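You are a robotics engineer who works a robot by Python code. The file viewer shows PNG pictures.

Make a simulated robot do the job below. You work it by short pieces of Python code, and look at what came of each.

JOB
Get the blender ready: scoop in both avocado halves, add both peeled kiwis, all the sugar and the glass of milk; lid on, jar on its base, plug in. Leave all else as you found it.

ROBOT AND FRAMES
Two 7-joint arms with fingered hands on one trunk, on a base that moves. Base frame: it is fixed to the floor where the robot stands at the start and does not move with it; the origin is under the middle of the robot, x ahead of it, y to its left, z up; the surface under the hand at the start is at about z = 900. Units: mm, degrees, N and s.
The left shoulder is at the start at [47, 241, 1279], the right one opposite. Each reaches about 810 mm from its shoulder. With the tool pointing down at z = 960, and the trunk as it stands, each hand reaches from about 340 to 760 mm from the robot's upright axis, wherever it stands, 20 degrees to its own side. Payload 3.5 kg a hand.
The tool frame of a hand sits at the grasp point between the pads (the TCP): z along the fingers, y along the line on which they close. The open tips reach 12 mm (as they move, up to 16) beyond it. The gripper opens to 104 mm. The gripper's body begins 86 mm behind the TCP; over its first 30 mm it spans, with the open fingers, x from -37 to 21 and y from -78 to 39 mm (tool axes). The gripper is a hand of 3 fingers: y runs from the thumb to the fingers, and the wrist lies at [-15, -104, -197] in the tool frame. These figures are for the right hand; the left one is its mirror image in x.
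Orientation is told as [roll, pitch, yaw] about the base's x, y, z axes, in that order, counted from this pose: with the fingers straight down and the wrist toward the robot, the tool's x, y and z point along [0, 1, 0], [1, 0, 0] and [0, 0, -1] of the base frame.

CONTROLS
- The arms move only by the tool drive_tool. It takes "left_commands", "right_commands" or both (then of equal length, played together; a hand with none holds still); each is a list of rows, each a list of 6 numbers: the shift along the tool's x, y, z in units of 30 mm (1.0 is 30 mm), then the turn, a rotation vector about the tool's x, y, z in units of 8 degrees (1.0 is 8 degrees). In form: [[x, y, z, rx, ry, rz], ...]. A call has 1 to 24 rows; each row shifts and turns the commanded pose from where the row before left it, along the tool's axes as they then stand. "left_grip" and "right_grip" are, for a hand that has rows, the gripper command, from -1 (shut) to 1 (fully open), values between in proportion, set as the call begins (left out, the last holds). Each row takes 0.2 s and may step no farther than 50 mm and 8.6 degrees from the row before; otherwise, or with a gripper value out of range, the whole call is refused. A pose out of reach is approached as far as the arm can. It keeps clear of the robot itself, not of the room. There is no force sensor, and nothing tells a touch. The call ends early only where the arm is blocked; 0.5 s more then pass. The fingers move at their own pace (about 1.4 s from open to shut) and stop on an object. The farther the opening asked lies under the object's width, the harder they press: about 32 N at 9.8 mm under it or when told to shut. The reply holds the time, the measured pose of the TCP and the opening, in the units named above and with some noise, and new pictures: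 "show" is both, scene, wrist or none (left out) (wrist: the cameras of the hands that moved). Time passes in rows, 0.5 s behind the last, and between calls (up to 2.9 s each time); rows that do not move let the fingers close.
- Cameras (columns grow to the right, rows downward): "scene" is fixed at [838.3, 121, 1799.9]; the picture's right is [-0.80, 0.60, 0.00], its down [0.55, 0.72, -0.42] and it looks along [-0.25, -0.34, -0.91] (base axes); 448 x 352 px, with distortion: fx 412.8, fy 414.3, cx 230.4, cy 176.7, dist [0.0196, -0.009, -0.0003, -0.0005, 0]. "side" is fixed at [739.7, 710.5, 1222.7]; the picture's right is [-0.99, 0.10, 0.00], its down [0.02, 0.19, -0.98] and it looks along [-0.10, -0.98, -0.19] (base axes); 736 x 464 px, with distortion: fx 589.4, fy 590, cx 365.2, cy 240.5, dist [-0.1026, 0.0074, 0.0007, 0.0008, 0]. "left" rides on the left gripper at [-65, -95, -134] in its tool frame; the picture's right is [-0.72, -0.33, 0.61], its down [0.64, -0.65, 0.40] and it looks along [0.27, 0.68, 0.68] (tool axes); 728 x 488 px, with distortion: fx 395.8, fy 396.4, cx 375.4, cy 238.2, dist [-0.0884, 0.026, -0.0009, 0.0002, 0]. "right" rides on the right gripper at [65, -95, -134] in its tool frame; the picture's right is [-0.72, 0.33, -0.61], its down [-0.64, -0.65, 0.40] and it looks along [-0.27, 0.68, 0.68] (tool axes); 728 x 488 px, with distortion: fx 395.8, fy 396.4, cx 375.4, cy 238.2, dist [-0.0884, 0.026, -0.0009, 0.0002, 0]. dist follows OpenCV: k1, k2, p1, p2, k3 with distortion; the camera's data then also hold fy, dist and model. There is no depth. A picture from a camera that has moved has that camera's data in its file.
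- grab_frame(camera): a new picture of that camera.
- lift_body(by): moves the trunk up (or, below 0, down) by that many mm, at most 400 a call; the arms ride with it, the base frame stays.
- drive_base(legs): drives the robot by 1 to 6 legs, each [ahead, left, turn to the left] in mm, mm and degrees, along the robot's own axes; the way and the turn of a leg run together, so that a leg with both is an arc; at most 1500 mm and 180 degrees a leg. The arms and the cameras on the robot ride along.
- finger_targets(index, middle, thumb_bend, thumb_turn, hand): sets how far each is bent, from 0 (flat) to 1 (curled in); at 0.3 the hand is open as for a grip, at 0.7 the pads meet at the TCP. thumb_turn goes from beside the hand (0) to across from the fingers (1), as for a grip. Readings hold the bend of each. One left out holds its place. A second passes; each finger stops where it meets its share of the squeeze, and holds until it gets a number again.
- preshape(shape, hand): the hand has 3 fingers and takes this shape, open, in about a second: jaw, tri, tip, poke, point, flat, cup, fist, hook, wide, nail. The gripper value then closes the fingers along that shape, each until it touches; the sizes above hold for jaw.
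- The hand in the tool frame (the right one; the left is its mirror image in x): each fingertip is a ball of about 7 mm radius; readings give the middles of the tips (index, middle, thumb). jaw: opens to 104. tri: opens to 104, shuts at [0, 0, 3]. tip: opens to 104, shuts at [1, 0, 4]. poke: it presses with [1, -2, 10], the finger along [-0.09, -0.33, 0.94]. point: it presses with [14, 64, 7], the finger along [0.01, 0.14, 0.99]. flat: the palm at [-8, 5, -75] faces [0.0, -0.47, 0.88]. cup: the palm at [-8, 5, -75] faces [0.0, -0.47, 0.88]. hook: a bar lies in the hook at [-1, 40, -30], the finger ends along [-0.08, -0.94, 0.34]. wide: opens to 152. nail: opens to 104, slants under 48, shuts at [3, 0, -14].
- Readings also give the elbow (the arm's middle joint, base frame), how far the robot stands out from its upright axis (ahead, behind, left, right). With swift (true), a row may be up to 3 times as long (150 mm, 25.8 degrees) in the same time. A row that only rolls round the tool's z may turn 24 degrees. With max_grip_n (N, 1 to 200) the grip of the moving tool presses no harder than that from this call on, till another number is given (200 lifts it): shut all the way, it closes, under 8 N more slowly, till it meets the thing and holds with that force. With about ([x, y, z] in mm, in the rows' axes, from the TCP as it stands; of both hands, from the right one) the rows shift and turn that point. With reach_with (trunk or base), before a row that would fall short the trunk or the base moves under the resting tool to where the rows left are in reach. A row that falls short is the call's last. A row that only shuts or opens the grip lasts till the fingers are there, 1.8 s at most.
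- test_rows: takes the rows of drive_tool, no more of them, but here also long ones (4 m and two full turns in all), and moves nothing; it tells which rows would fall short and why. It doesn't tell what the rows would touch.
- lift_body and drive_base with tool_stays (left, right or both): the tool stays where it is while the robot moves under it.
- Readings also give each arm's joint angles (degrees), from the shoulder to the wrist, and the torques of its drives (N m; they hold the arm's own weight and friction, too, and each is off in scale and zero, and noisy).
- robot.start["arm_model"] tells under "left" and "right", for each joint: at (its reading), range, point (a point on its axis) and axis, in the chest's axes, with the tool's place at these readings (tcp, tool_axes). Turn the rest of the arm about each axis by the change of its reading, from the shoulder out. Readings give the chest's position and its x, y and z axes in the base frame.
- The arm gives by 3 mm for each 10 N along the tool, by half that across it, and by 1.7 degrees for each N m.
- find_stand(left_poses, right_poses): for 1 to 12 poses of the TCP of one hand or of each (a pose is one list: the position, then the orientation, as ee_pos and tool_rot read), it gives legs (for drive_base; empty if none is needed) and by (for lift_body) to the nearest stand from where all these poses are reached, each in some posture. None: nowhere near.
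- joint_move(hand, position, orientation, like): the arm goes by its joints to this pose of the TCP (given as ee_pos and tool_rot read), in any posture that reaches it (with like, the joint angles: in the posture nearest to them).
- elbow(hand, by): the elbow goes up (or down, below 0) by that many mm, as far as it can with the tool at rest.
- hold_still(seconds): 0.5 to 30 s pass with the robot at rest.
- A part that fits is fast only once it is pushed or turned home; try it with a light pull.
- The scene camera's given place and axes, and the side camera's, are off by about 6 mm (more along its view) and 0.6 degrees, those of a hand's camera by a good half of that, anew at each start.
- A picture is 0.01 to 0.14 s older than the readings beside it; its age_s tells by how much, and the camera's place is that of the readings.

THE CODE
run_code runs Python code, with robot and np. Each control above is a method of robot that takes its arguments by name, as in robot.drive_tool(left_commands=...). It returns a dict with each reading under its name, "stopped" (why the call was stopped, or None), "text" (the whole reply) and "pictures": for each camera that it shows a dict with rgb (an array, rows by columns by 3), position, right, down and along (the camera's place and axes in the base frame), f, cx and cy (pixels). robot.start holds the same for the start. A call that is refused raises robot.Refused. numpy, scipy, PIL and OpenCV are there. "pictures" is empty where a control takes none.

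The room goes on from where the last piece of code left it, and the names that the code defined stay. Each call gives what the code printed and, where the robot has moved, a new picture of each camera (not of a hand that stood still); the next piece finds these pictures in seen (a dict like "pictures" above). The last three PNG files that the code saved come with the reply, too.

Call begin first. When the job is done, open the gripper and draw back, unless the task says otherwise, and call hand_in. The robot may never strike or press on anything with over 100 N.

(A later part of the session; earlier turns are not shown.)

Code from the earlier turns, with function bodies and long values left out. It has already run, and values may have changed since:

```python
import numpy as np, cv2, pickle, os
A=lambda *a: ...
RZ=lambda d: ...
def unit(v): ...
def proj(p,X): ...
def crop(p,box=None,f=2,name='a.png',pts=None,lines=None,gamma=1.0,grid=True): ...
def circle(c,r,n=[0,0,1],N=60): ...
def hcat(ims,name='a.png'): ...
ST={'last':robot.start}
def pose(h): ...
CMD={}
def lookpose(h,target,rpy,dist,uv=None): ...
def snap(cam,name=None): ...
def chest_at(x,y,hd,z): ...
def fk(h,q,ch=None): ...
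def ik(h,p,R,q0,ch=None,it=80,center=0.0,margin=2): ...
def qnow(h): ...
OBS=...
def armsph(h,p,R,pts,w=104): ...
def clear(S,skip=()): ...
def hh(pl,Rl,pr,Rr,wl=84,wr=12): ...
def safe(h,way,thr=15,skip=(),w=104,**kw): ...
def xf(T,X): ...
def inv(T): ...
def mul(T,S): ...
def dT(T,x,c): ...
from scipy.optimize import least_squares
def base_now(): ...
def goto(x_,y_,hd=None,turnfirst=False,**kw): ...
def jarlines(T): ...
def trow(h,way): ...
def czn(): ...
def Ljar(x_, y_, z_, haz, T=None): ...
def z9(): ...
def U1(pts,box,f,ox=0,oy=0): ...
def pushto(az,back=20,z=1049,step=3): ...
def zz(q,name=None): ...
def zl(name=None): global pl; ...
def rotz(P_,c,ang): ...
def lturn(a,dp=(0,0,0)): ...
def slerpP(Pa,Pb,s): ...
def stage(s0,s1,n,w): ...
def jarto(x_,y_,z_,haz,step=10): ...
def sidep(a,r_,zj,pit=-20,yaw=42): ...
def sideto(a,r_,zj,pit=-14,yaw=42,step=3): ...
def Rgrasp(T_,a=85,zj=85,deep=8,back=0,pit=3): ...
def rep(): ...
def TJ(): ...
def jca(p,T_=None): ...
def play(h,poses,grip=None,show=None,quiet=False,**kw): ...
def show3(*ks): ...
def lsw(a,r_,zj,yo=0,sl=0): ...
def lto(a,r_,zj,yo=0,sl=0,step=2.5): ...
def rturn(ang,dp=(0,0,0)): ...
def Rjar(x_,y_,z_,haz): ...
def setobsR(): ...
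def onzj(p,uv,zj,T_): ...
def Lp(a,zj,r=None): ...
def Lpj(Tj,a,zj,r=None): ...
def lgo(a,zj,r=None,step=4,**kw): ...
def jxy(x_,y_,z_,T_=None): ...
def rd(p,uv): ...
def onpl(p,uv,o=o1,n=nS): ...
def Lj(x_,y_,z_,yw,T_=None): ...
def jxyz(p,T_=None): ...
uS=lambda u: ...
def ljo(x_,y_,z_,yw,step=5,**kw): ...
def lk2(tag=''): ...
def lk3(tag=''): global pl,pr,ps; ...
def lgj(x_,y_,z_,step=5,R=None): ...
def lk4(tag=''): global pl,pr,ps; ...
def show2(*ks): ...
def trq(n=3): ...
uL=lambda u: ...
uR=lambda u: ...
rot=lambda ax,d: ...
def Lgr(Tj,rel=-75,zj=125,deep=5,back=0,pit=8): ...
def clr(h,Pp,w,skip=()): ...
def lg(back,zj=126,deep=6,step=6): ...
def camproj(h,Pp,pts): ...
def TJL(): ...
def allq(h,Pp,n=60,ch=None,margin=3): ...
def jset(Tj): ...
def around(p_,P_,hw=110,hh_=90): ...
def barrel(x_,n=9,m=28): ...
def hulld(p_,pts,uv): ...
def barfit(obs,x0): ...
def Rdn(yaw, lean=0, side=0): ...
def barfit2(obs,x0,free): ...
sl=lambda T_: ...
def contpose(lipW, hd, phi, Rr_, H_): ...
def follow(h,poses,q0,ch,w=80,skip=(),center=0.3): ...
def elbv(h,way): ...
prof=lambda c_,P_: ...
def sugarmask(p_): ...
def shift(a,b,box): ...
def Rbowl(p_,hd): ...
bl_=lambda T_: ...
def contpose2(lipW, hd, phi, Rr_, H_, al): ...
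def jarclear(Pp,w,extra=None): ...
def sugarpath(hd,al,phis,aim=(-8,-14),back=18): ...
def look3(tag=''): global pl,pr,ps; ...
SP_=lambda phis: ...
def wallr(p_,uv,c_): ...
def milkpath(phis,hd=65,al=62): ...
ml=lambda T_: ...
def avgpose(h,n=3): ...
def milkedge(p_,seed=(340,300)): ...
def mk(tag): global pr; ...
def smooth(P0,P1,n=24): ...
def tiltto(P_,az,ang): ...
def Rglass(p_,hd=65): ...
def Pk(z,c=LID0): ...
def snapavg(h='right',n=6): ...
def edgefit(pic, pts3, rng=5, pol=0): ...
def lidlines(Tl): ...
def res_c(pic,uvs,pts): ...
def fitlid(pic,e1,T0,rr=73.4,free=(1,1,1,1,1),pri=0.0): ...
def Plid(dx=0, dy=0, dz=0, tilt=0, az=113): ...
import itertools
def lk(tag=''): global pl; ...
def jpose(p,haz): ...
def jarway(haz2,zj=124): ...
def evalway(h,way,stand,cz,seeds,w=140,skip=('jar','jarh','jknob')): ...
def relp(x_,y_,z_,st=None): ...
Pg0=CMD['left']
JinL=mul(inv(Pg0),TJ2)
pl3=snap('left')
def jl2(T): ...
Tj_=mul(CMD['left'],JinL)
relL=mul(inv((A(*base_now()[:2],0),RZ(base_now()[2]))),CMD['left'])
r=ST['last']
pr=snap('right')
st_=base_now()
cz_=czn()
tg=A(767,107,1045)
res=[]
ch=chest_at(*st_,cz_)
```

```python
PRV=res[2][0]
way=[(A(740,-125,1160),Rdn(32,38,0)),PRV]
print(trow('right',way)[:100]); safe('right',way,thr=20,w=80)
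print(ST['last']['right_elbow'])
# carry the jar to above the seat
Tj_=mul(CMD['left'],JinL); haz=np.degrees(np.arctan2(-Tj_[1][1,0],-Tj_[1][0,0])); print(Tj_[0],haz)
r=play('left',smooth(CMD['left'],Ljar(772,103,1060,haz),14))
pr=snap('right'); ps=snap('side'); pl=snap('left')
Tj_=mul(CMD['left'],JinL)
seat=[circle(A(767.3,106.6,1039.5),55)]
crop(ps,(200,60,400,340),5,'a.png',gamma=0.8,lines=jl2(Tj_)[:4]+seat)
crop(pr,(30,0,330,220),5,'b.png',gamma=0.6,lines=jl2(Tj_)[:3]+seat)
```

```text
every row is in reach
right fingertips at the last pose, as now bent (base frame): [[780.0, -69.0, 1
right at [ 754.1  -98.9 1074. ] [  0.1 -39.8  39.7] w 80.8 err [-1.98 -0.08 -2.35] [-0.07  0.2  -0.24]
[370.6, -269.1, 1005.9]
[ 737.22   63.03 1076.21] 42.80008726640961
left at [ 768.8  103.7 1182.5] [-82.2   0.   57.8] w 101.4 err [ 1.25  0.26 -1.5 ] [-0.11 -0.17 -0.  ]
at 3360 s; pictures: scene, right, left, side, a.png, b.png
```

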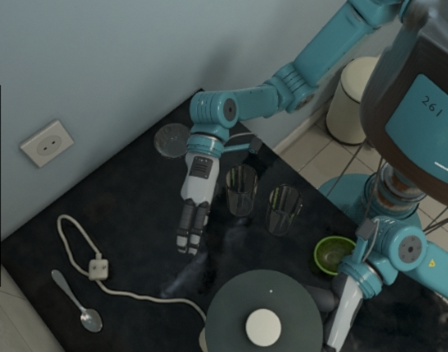

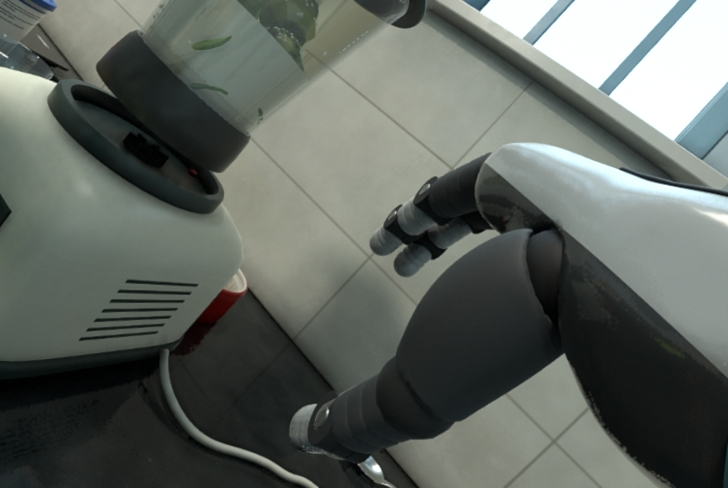

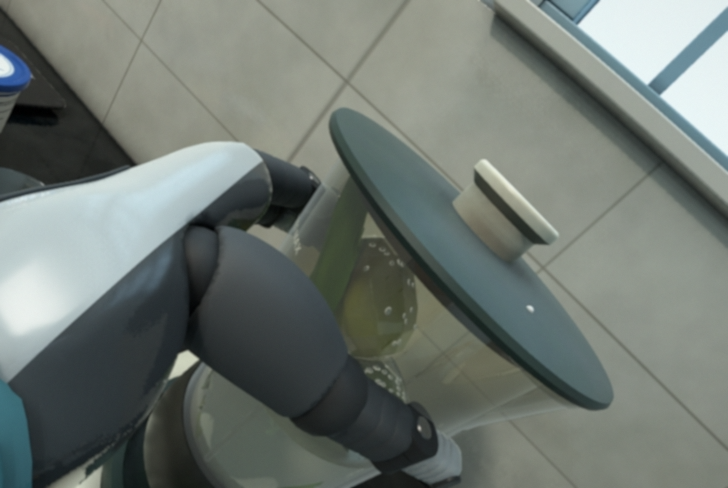

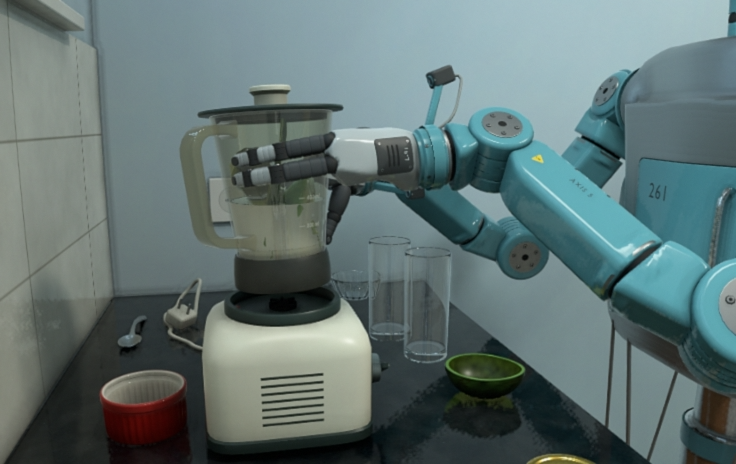

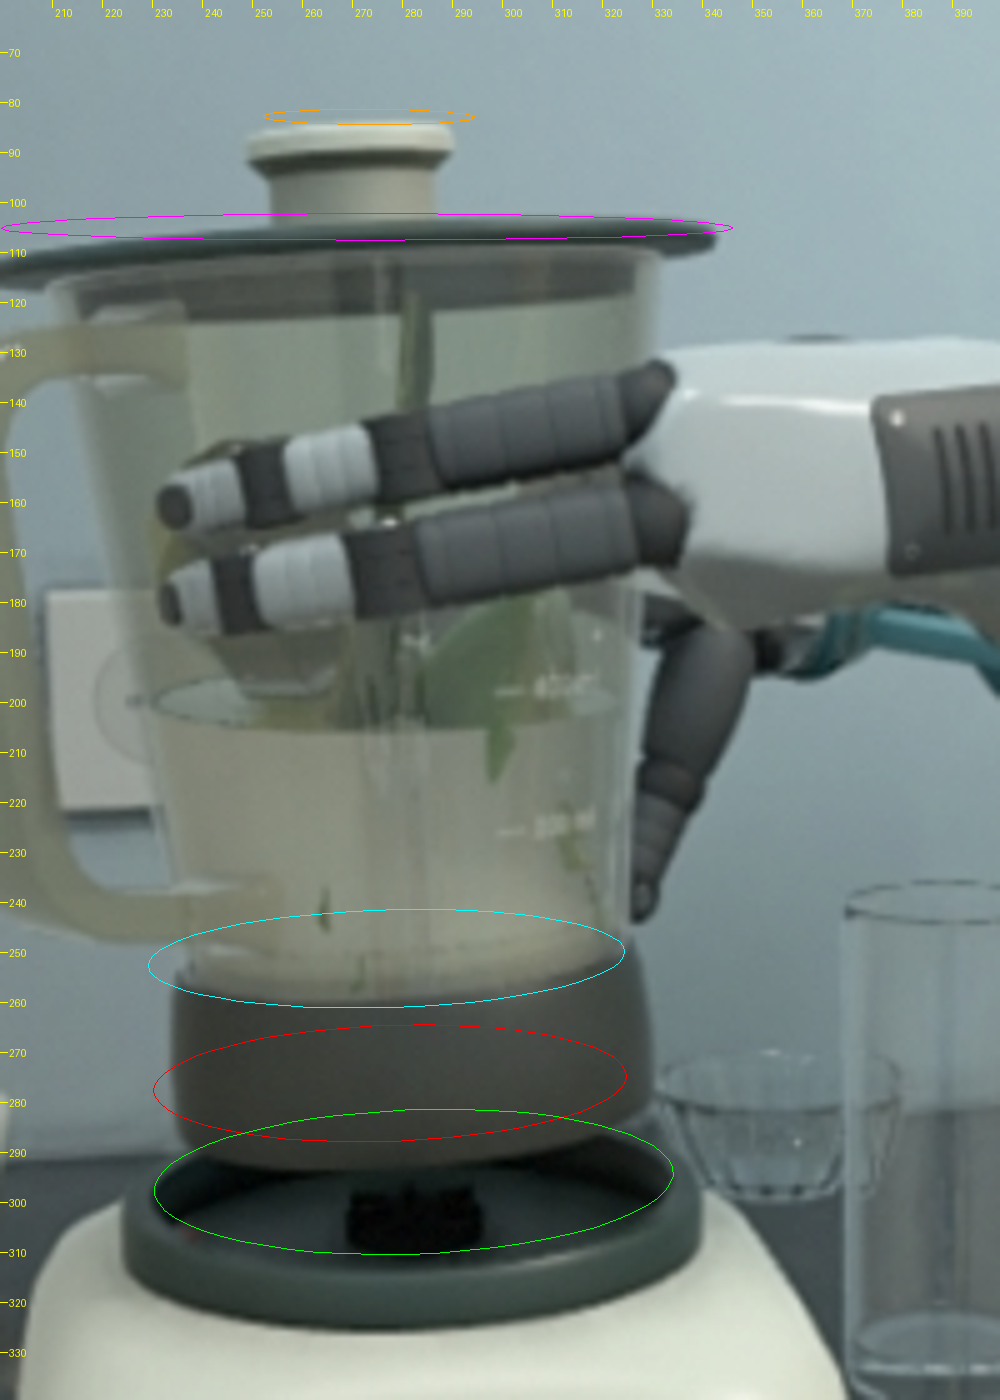

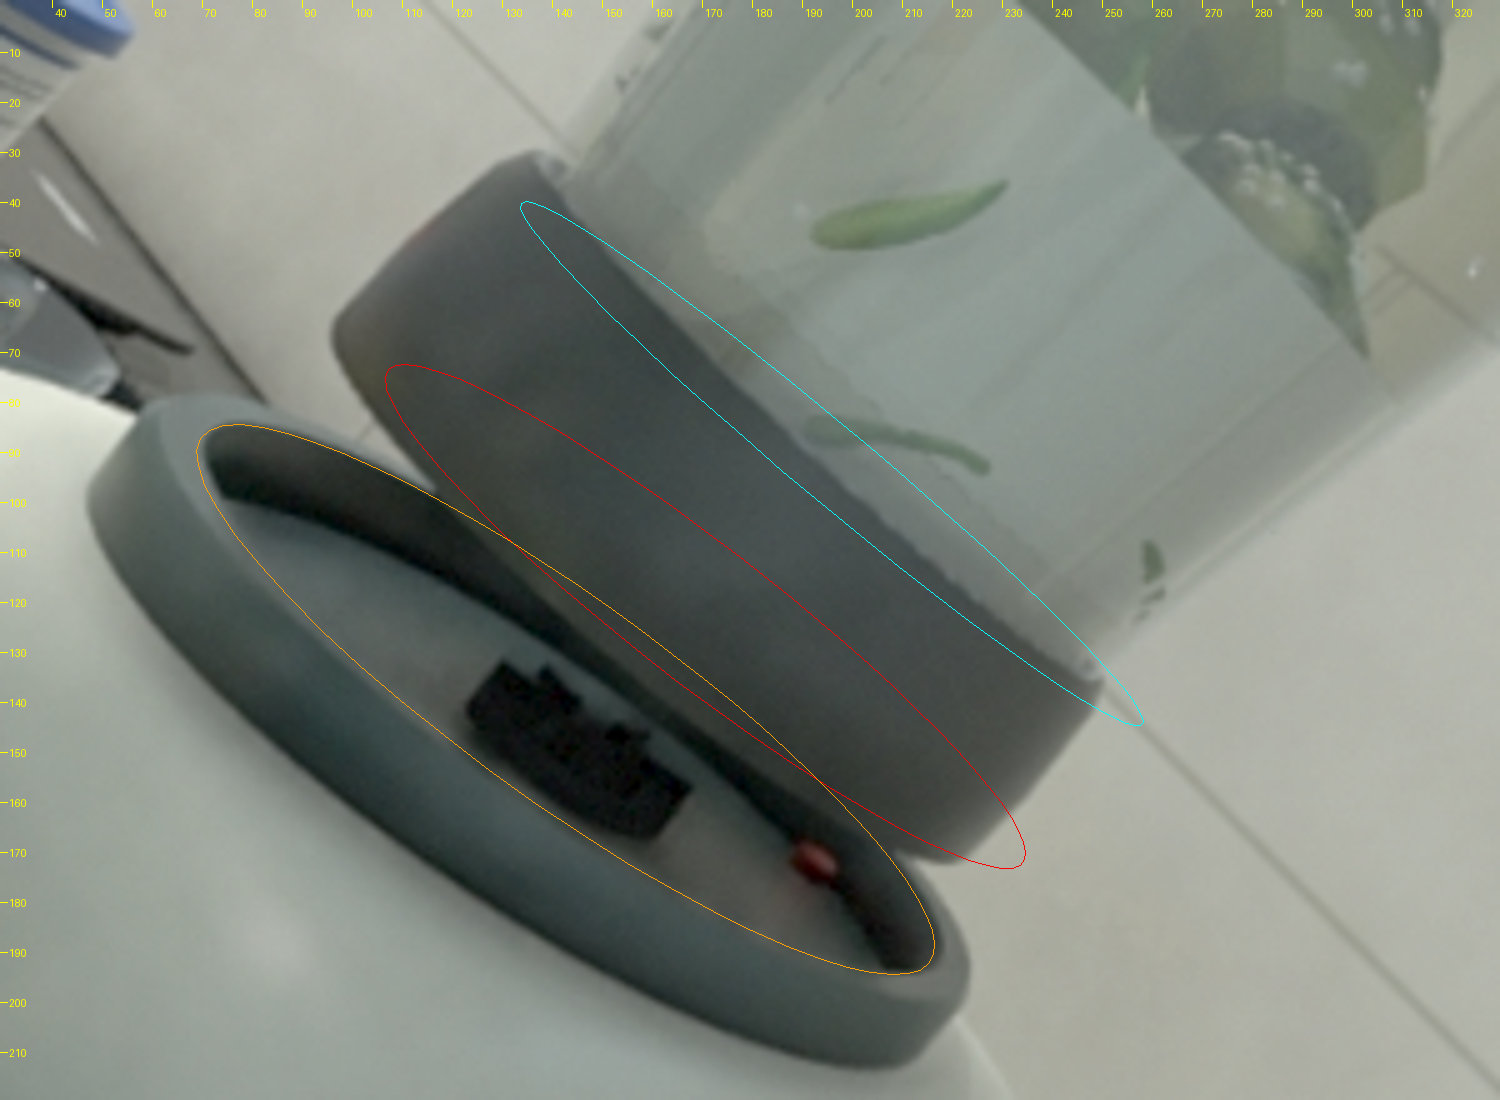

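```python
bR=(30,0,330,220); bS=(200,60,400,340); oS=A(0.2,3.5)
obsJ=[(pr,U1([(332,340),(350,380),(400,450),(480,535),(580,625),(700,725),(820,810),(900,852),(945,863)],bR,5),0,50.5),
      (pr,U1([(545,160),(575,205),(660,305),(780,420),(900,530),(1020,630),(1090,680)],bR,5),30,48.5),
      (ps,U1([(178,1125),(220,1152),(330,1170),(450,1168),(560,1150),(640,1115)],bS,5)-oS,0,50.5)]
ptsJ=[(ps,U1([(350,127)],bS,5)[0]-oS,A(0,0,199.7))]
eL=edgefit(pl,xf(dT(Tj_,A(0,0,0,0,0,0),A(0,0,0)),circle(A(0,0,177.5),73.4)),3)
bL=(130,80,660,488)
lidL=U1([(640,82),(612,110),(650,220),(760,385),(900,545),(1100,740),(1300,895),(1420,960),(1452,925),(1400,790),(1250,600),(900,255),(750,135)],bL,3)+A(0.5,1.2)
obsJ.append((pl,lidL,177.5,73.4))
def fitjar(T0_,obsJ,ptsJ):
    mkT=lambda y: dT(T0_,np.r_[y,0],A(0,0,0))
    def f(y):
        T_=mkT(y); return np.concatenate([res_c(pc,uv,xf(T_,circle(A(0,0,z_),r_,N=721)))*(0.5 if pc is pl else 1) for pc,uv,z_,r_ in obsJ]+[2*(proj(pc,xf(T_,p3))[0]-uv) for pc,uv,p3 in ptsJ])
    s=least_squares(f,np.zeros(5)+1e-3,method='lm'); print(s.x.round(2),np.sqrt(np.mean(s.fun**2)).round(2),s.fun.round(1)); return mkT(s.x)
Tf=fitjar(Tj_,obsJ,ptsJ); print(Tf[0],Tf[1][:,2])
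```

```text
[-6.55  0.33 -1.11  0.41  2.84] 1.84 [ 1.1  1.1  1.8  2.1  2.   2.4  2.4  1.6  0.1  1.8 -2.1 -2.3 -2.2 -1.9 -2.  -1.7  1.3  0.1  0.9  1.6  1.7  0.6  0.9 -2.5 -0.4  1.3  1.4  0.9 -0.5 -0.7 -0.6  2.1  1.6  1.   1.5  1.7  5.9]
[ 765.45  103.33 1058.89] [ 0.05 -0.01  1.  ]
at 3360 s; pictures: none, as the robot has not moved
```

```python
def fitjar2(T0_,obsJ,ptsJ):
    mkT=lambda y: dT(T0_,np.r_[y[:5],0],A(0,0,0))
    def f(y):
        T_=mkT(y); o=[]
        for pc,uv,z_,r_ in obsJ:
            if z_==0: r_=r_+y[5]
            if z_==30: z_,r_=z_+y[6],r_+y[7]
            o.append(res_c(pc,uv,xf(T_,circle(A(0,0,z_),r_,N=721)))*(0.5 if pc is pl else 1))
        return np.concatenate(o+[A(2,0.3)*(proj(pc,xf(T_,p3))[0]-uv) for pc,uv,p3 in ptsJ]+[y[5:]*0.3])
    s=least_squares(f,np.zeros(8)+1e-3,method='lm'); print(s.x.round(2),np.sqrt(np.mean(s.fun**2)).round(2)); return mkT(s.x)
Tf=fitjar2(Tj_,obsJ,ptsJ); print(Tf[0],Tf[1][:,2])
JinL=mul(inv(CMD['left']),Tf)
r=play('left',smooth(CMD['left'],Ljar(767.3,106.6,1047,haz),10))
def lookB():
    global pr,ps,pl
    pr=snap('right'); ps=snap('side'); pl=snap('left'); r=ST['last']; print(r['left_joint torques'],r['left_fingertips'],(pose('left')[0]-CMD['left'][0]).round(1))
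    return [crop(ps,(170,70,370,340),3.2,None,gamma=0.7,grid=False),crop(pr,(30,10,290,220),4.1,None,gamma=0.55,grid=False)]
hcat(lookB(),'a.png')
crop(pl,(70,330,300,488),5,'b.png',gamma=0.6)
```

```text
[-5.44  0.78 -1.35  0.65  2.7   1.74  1.69 -0.73] 0.99
[ 766.56  103.78 1058.65] [ 0.05 -0.01  1.  ]
left at [ 763.5  107.5 1169.8] [-84.5  -0.7  57.9] w 101.4 err [ 1.11 -0.18 -2.45] [-0.09  0.21  0.08]
[18.66, -2.62, 6.32, 7.42, -2.43, 1.98, 0.27] [[-4.6, 61.5, -0.5], [14.6, 60.2, 4.1], [1.8, -60.8, 0.7]] [ 1.1 -0.2 -2.5]
at 3366 s; pictures: scene, left, side, a.png, b.png
```

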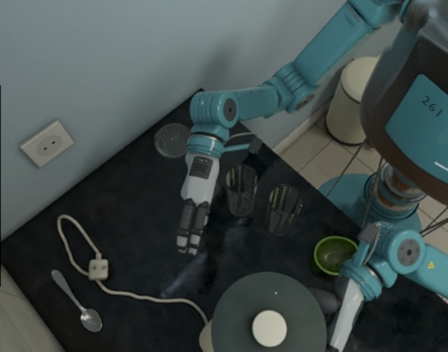

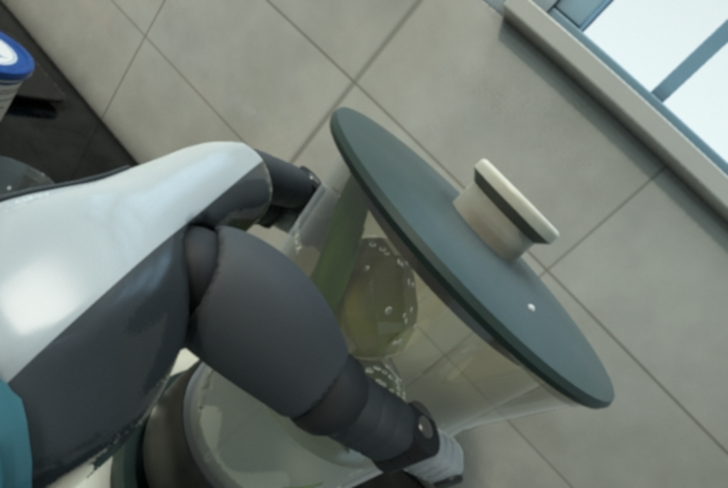

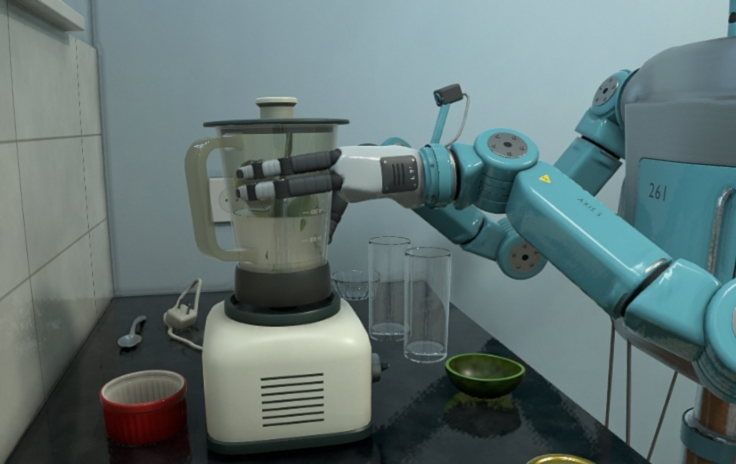

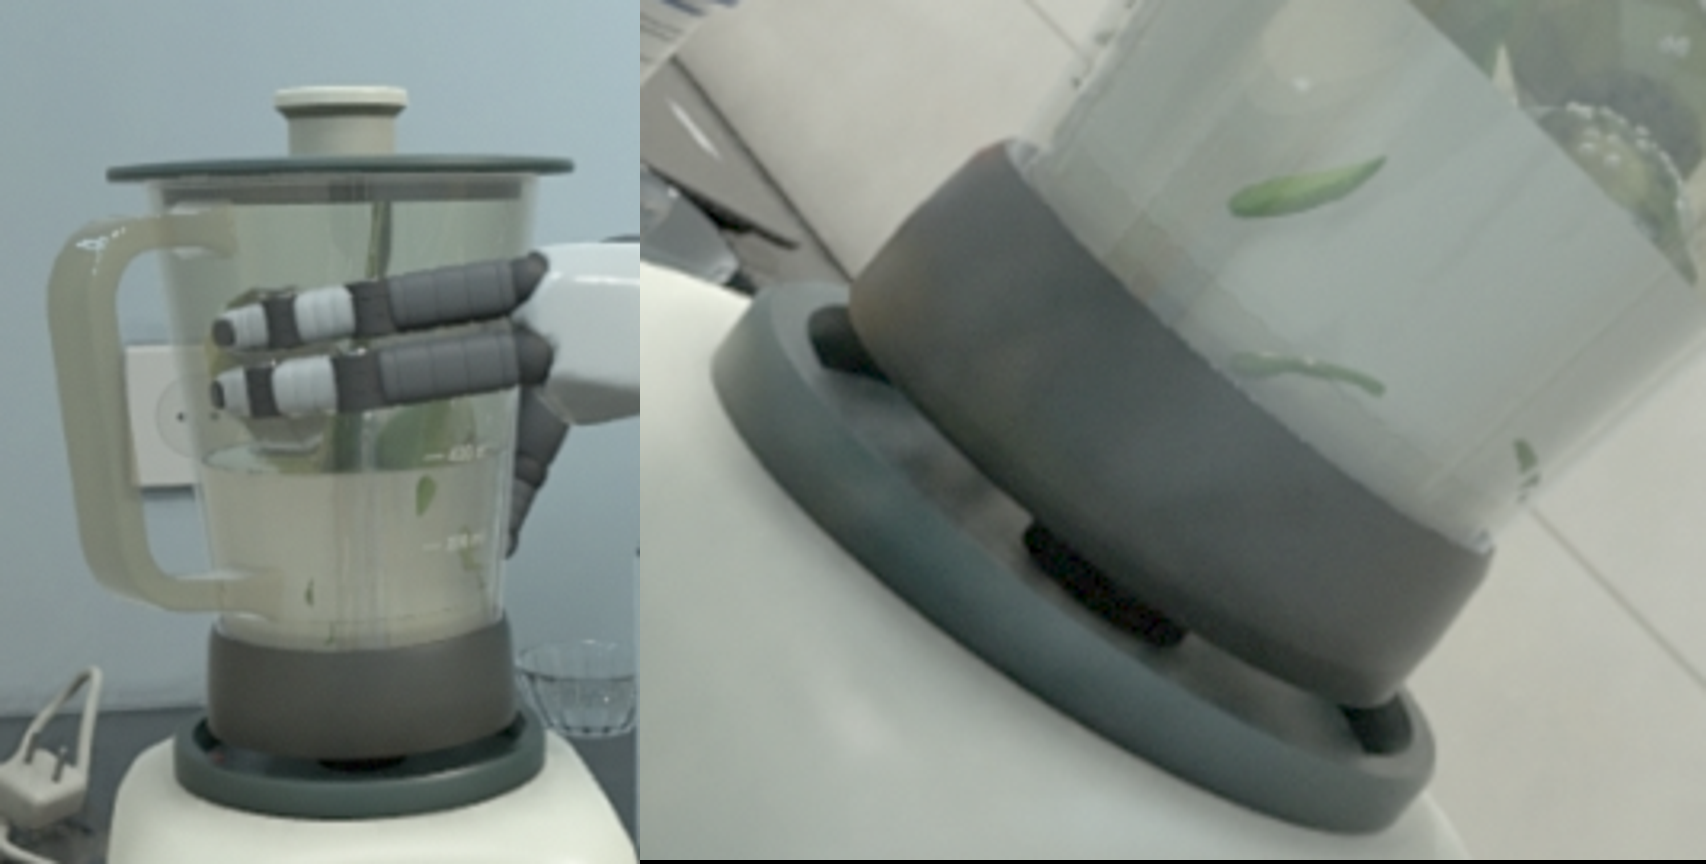

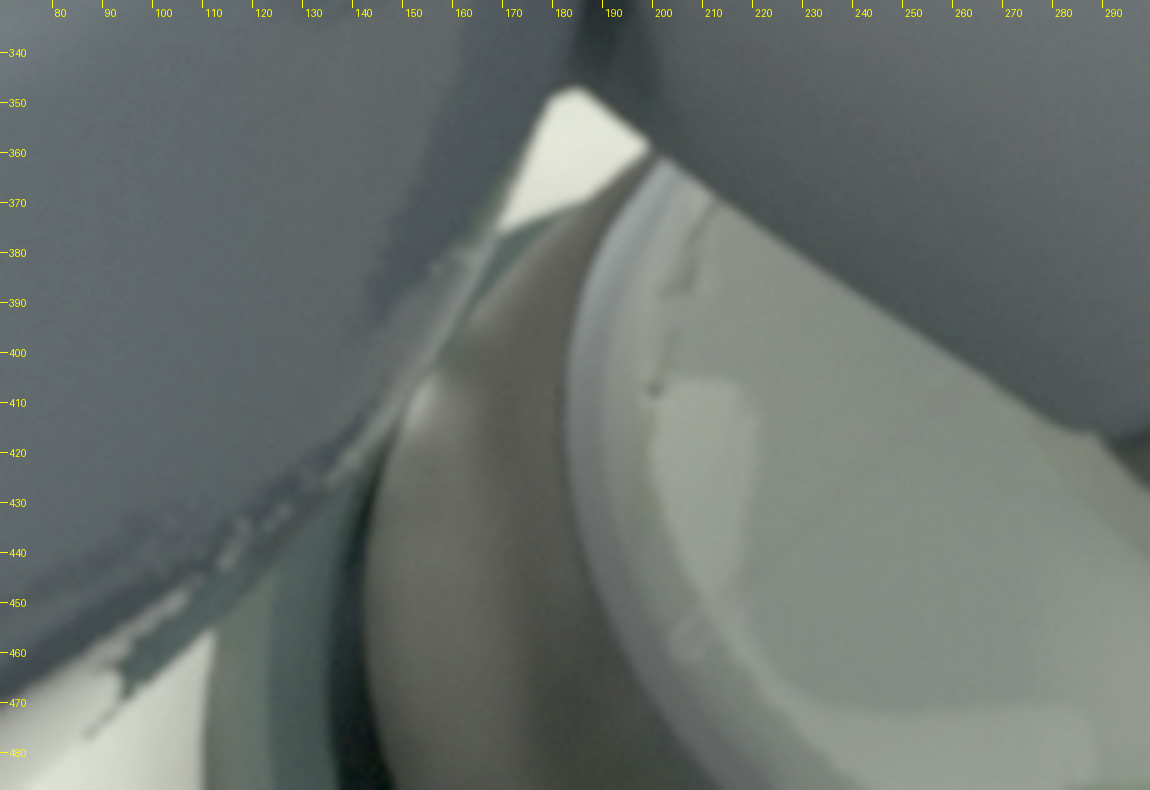

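```python
for z in (1041,1036,1032,1029):
    r=play('left',smooth(CMD['left'],Ljar(768.0,106.6,z,haz),4),quiet=True); print(z,end=' '); ims=lookB()
hcat(ims,'a.png')
```

```text
1041 [18.44, -2.97, 6.1, 8.09, -2.37, 1.79, 0.23] [[-4.6, 61.5, -0.5], [13.0, 59.5, 4.0], [1.8, -60.8, 0.7]] [ 1.3 -1.  -0.7]
1036 [14.78, -1.41, 5.09, 5.33, -1.34, 0.82, 0.2] [[-4.8, 61.8, -0.1], [11.5, 60.5, 3.7], [1.0, -60.4, 0.9]] [ 1.  -2.2  1.2]
1032 [9.48, 0.08, 3.37, 2.62, -0.19, -0.43, 0.15] [[-7.4, 61.4, 0.0], [10.9, 60.4, 3.5], [-1.9, -60.7, 0.4]] [-0.1 -1.6  4.2]
1029 [7.64, 0.24, 2.93, 1.0, 0.39, -1.05, 0.07] [[-7.4, 61.4, 0.0], [10.5, 58.7, 4.2], [-1.9, -60.7, 0.4]] [-0.2 -2.9  6.6]
at 3374 s; pictures: scene, left, side, a.png
```

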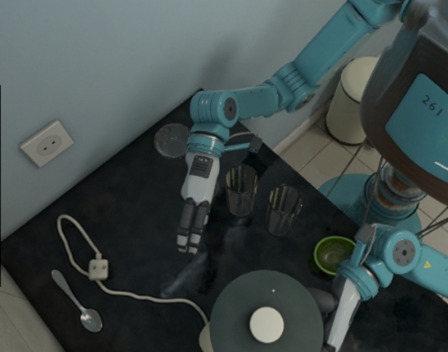

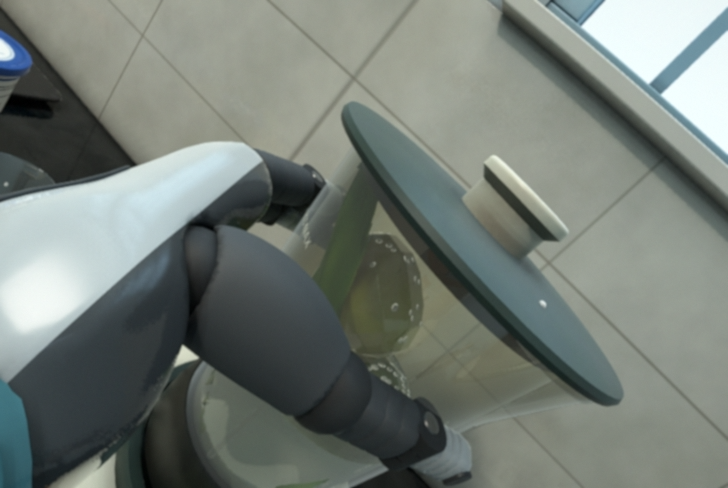

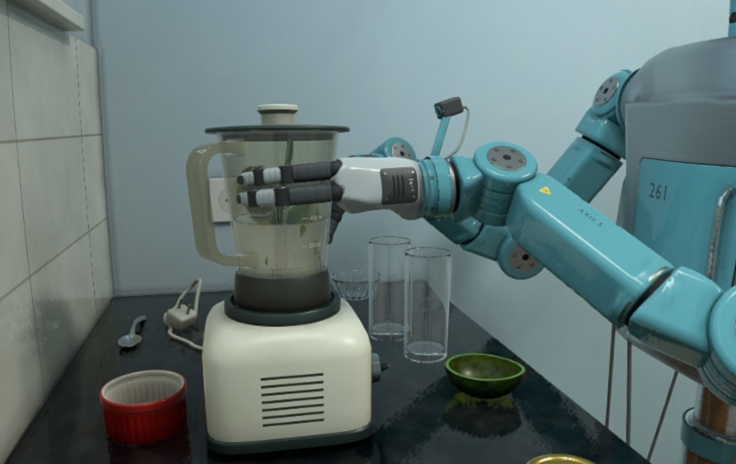

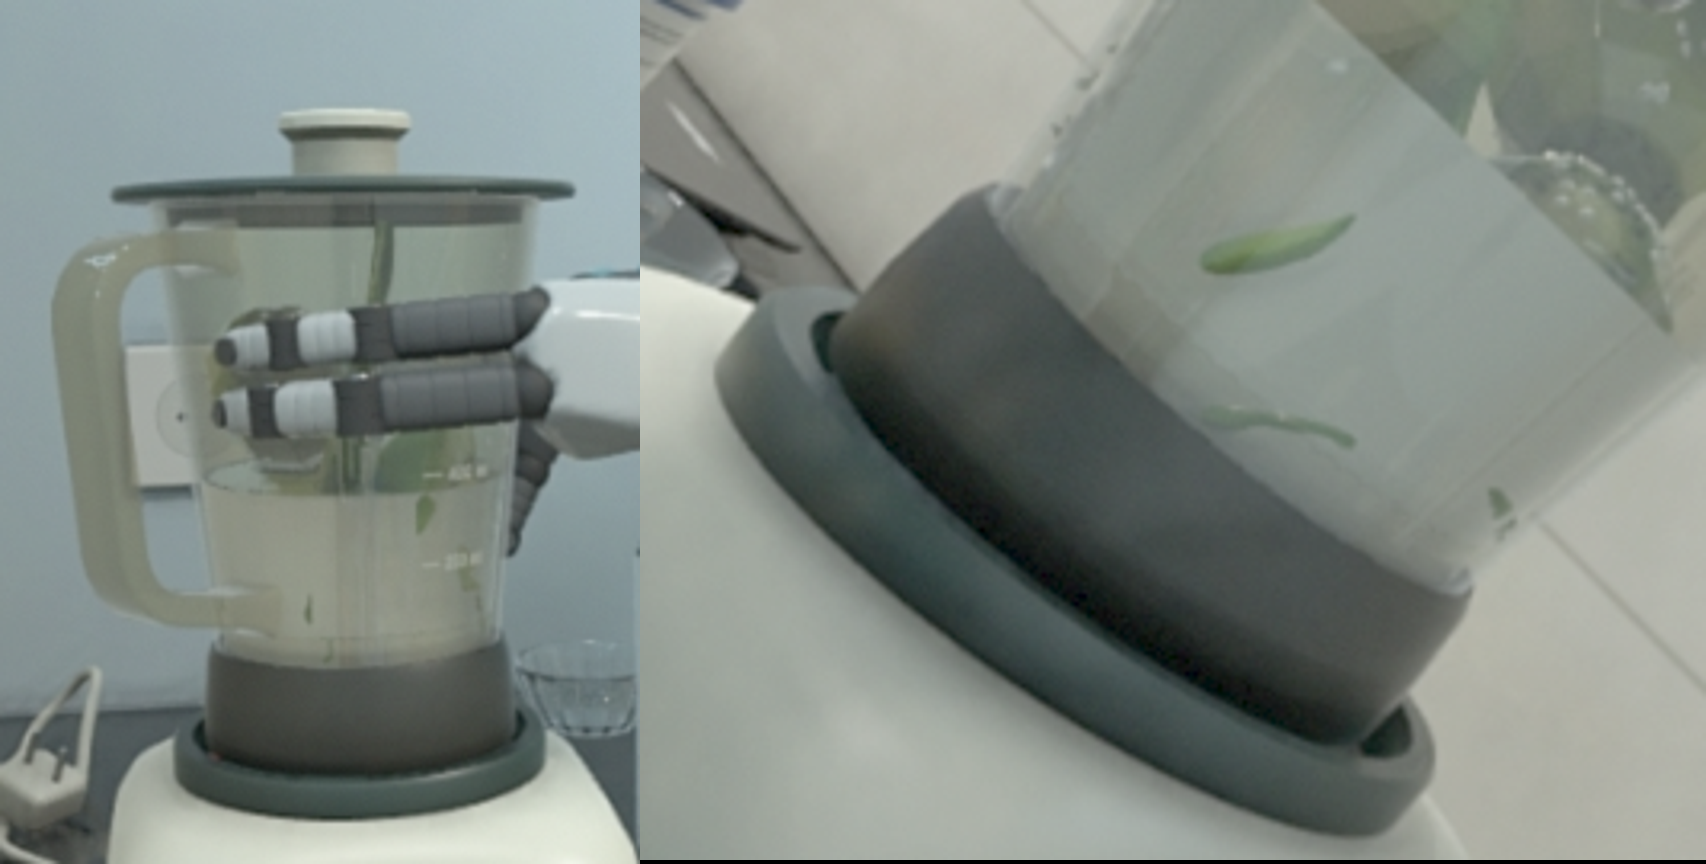

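```python
r=play('left',smooth(CMD['left'],Ljar(768.0,106.6,1046,haz),8),quiet=True); ims=lookB()
Tj_=mul(CMD['left'],JinL)
crop(ps,(215,250,350,335),10,'a.png',gamma=0.6)
crop(pr,(35,30,255,220),7,'b.png',gamma=0.5)
crop(pl,(70,330,300,488),5,'c.png',gamma=0.6)
```

```text
[19.11, -3.42, 6.25, 7.59, -2.34, 1.88, 0.19] [[-5.0, 62.5, 0.3], [13.0, 59.8, 3.2], [4.6, -60.7, 0.1]] [ 0.  -1.3 -2.1]
at 3379 s; pictures: scene, left, side, a.png, b.png, c.png
```

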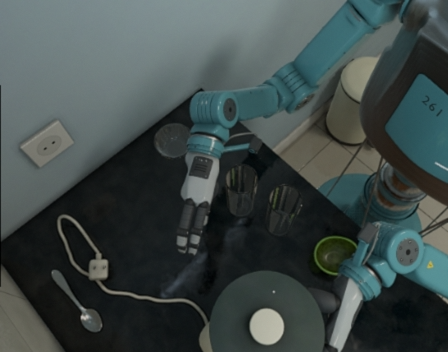

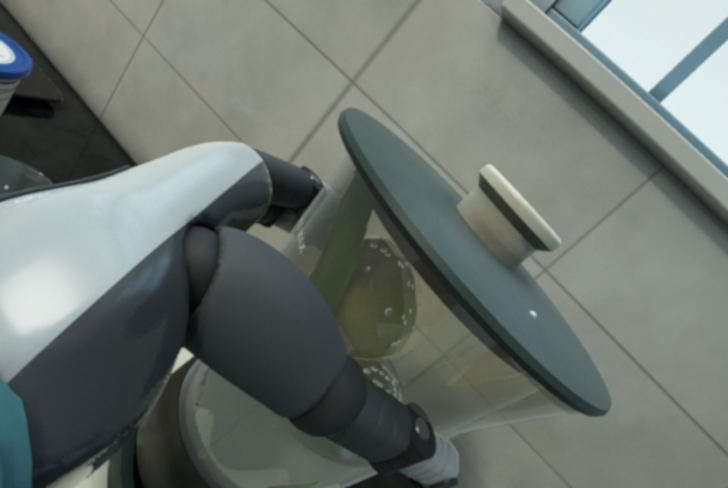

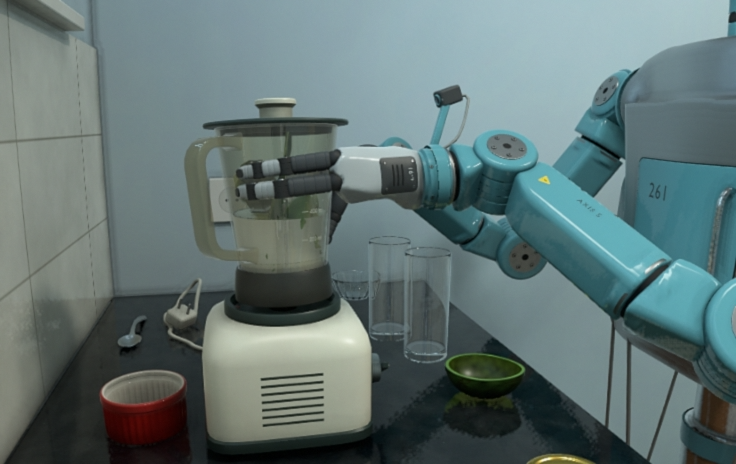

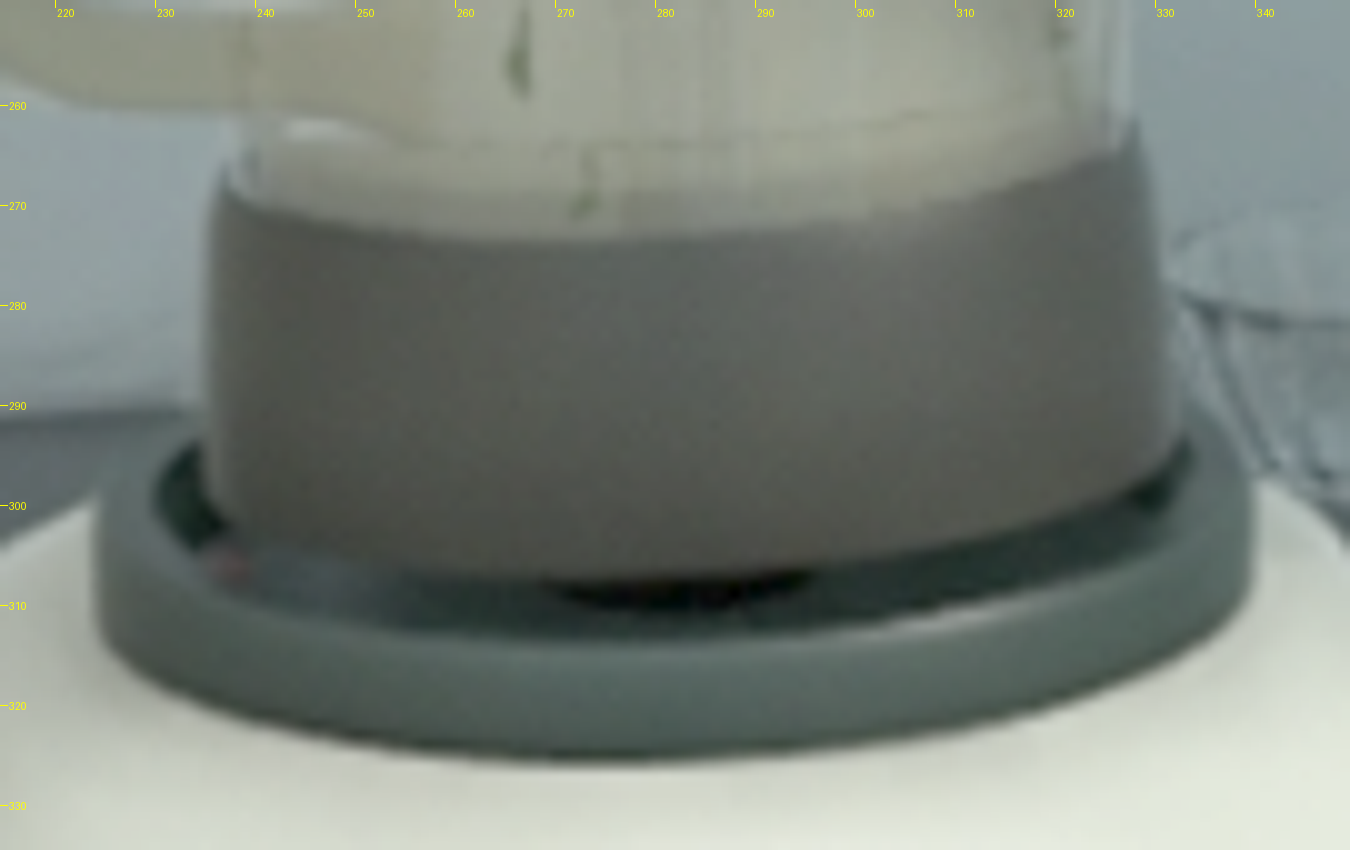

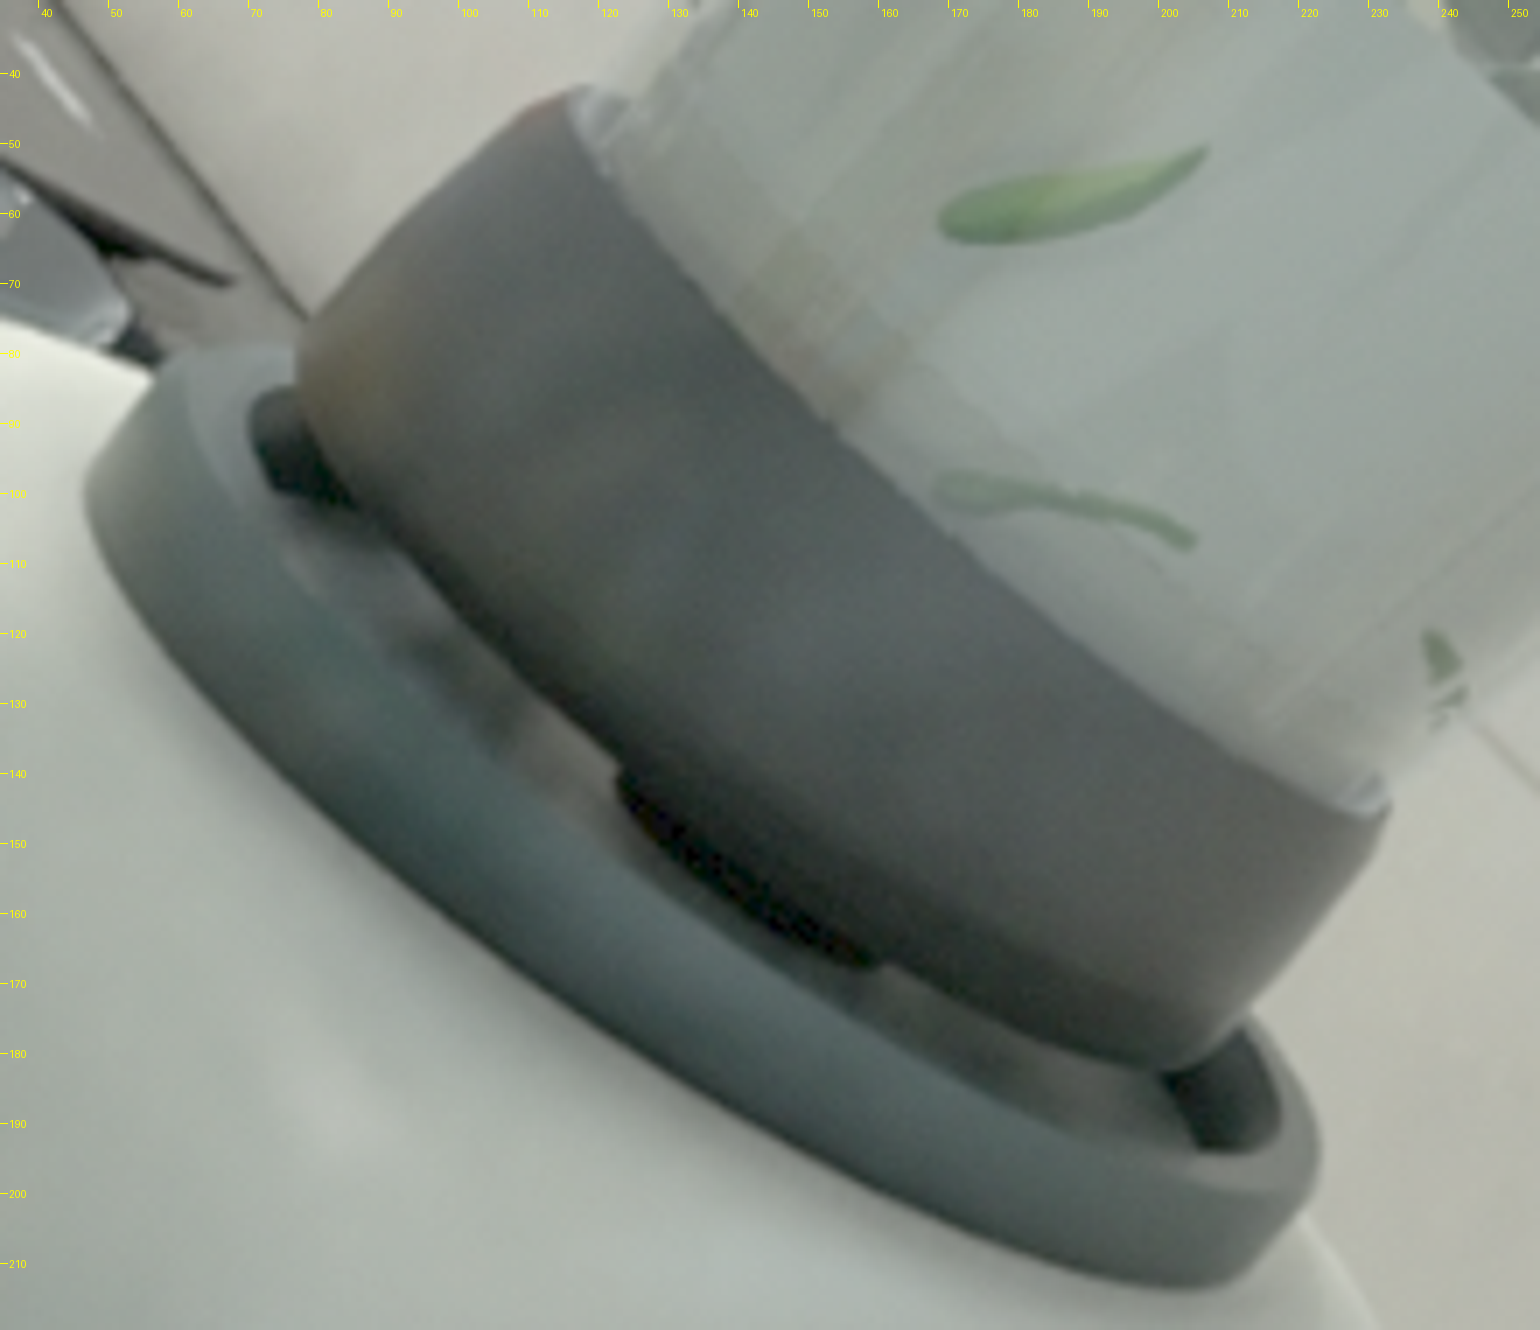

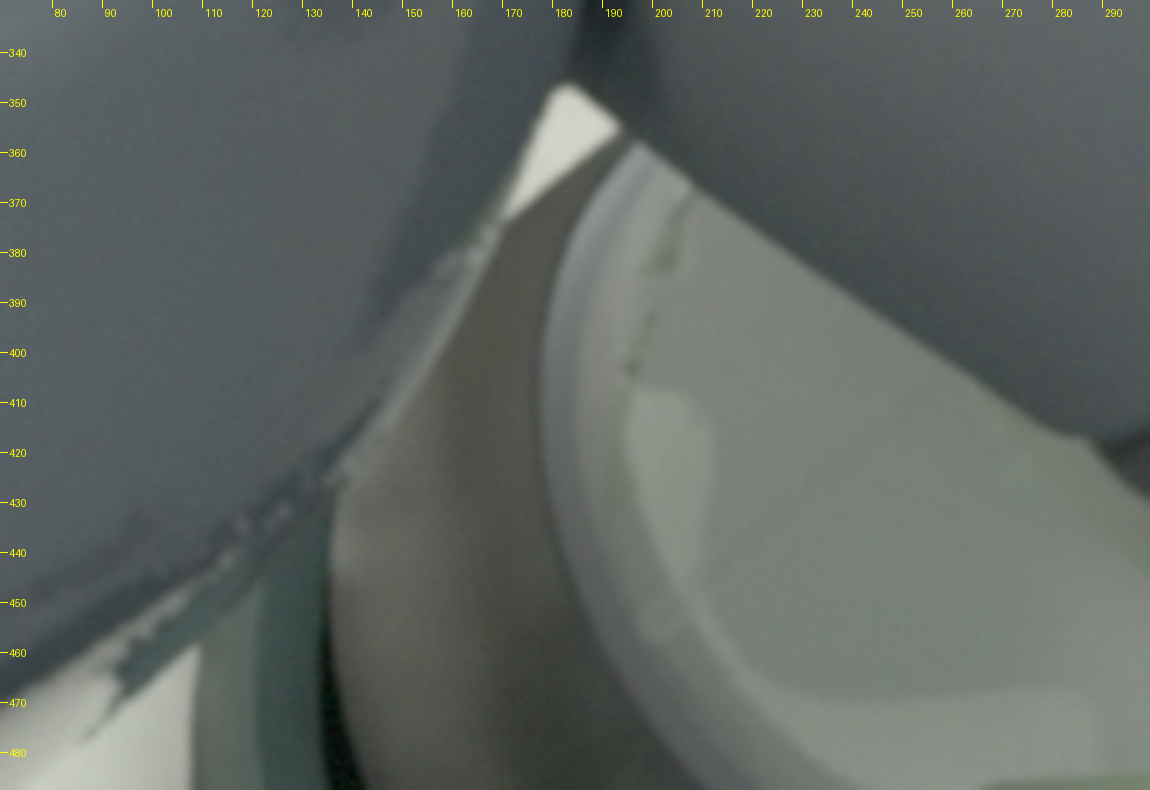

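```python
bR=(35,30,255,220); bS=(215,250,350,335)
def pixoff(pc,uv,pts):
    s=least_squares(lambda y: res_c(pc,uv-y,pts),np.zeros(2)+1e-3,method='lm'); print('off',s.x.round(2),np.sqrt(np.mean(s.fun**2)).round(2)); return s.x
seatC=circle(A(767.3,106.6,1039.5),55,N=721)
oR=pixoff(pr,U1([(250,430),(270,392),(262,480),(310,580),(420,700),(600,855),(800,995),(1000,1105),(1150,1148),(1250,1150),(1282,1110),(1265,1055)],bR,7),seatC)
oS=pixoff(ps,U1([(155,495),(190,560),(260,605),(400,632),(600,644),(800,635),(950,610),(1100,565),(1180,500),(1195,455)],bS,10),seatC)
obsJ=[(pr,U1([(296,380),(320,445),(390,530),(500,650),(620,765),(885,962),(1000,1020),(1110,1062),(1170,1070),(1215,1045)],bR,7)-oR,0,50.5),
      (pr,U1([(565,110),(610,175),(720,315),(840,435),(980,565),(1150,700),(1300,790),(1375,815)],bR,7)-oR,30,48.5),
      (ps,U1([(205,495),(240,530),(330,562),(500,577),(700,573),(900,545),(1050,510),(1150,470),(1182,435)],bS,10)-oS,0,50.5),
      (ps,U1([(225,195),(300,222),(450,238),(600,240),(800,222),(950,195),(1080,165),(1135,140)],bS,10)-oS,30,48.5)]
ptsJ=[(ps,A(275.3,99.0)-oS,A(0,0,199.7))]
Tf=fitjar2(Tj_,obsJ,ptsJ); print(Tf[0],Tf[1][:,2])
crop(ps,(190,85,360,145),8,'a.png',gamma=0.7,lines=[xf(Tf,circle(A(0,0,177.5),73.4))])
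crop(pl,(300,80,640,440),3,'c.png',gamma=0.7,lines=[xf(Tf,circle(A(0,0,177.5),73.4))])
```

```text
off [-1.02  0.88] 1.41
off [-0.45  3.35] 0.46
[-3.05  7.84 -1.    3.36  1.43  1.    2.36 -0.84] 0.48
[ 764.95  114.44 1045.  ] [ 0.03 -0.06  1.  ]
at 3379 s; pictures: a.png, c.png
```

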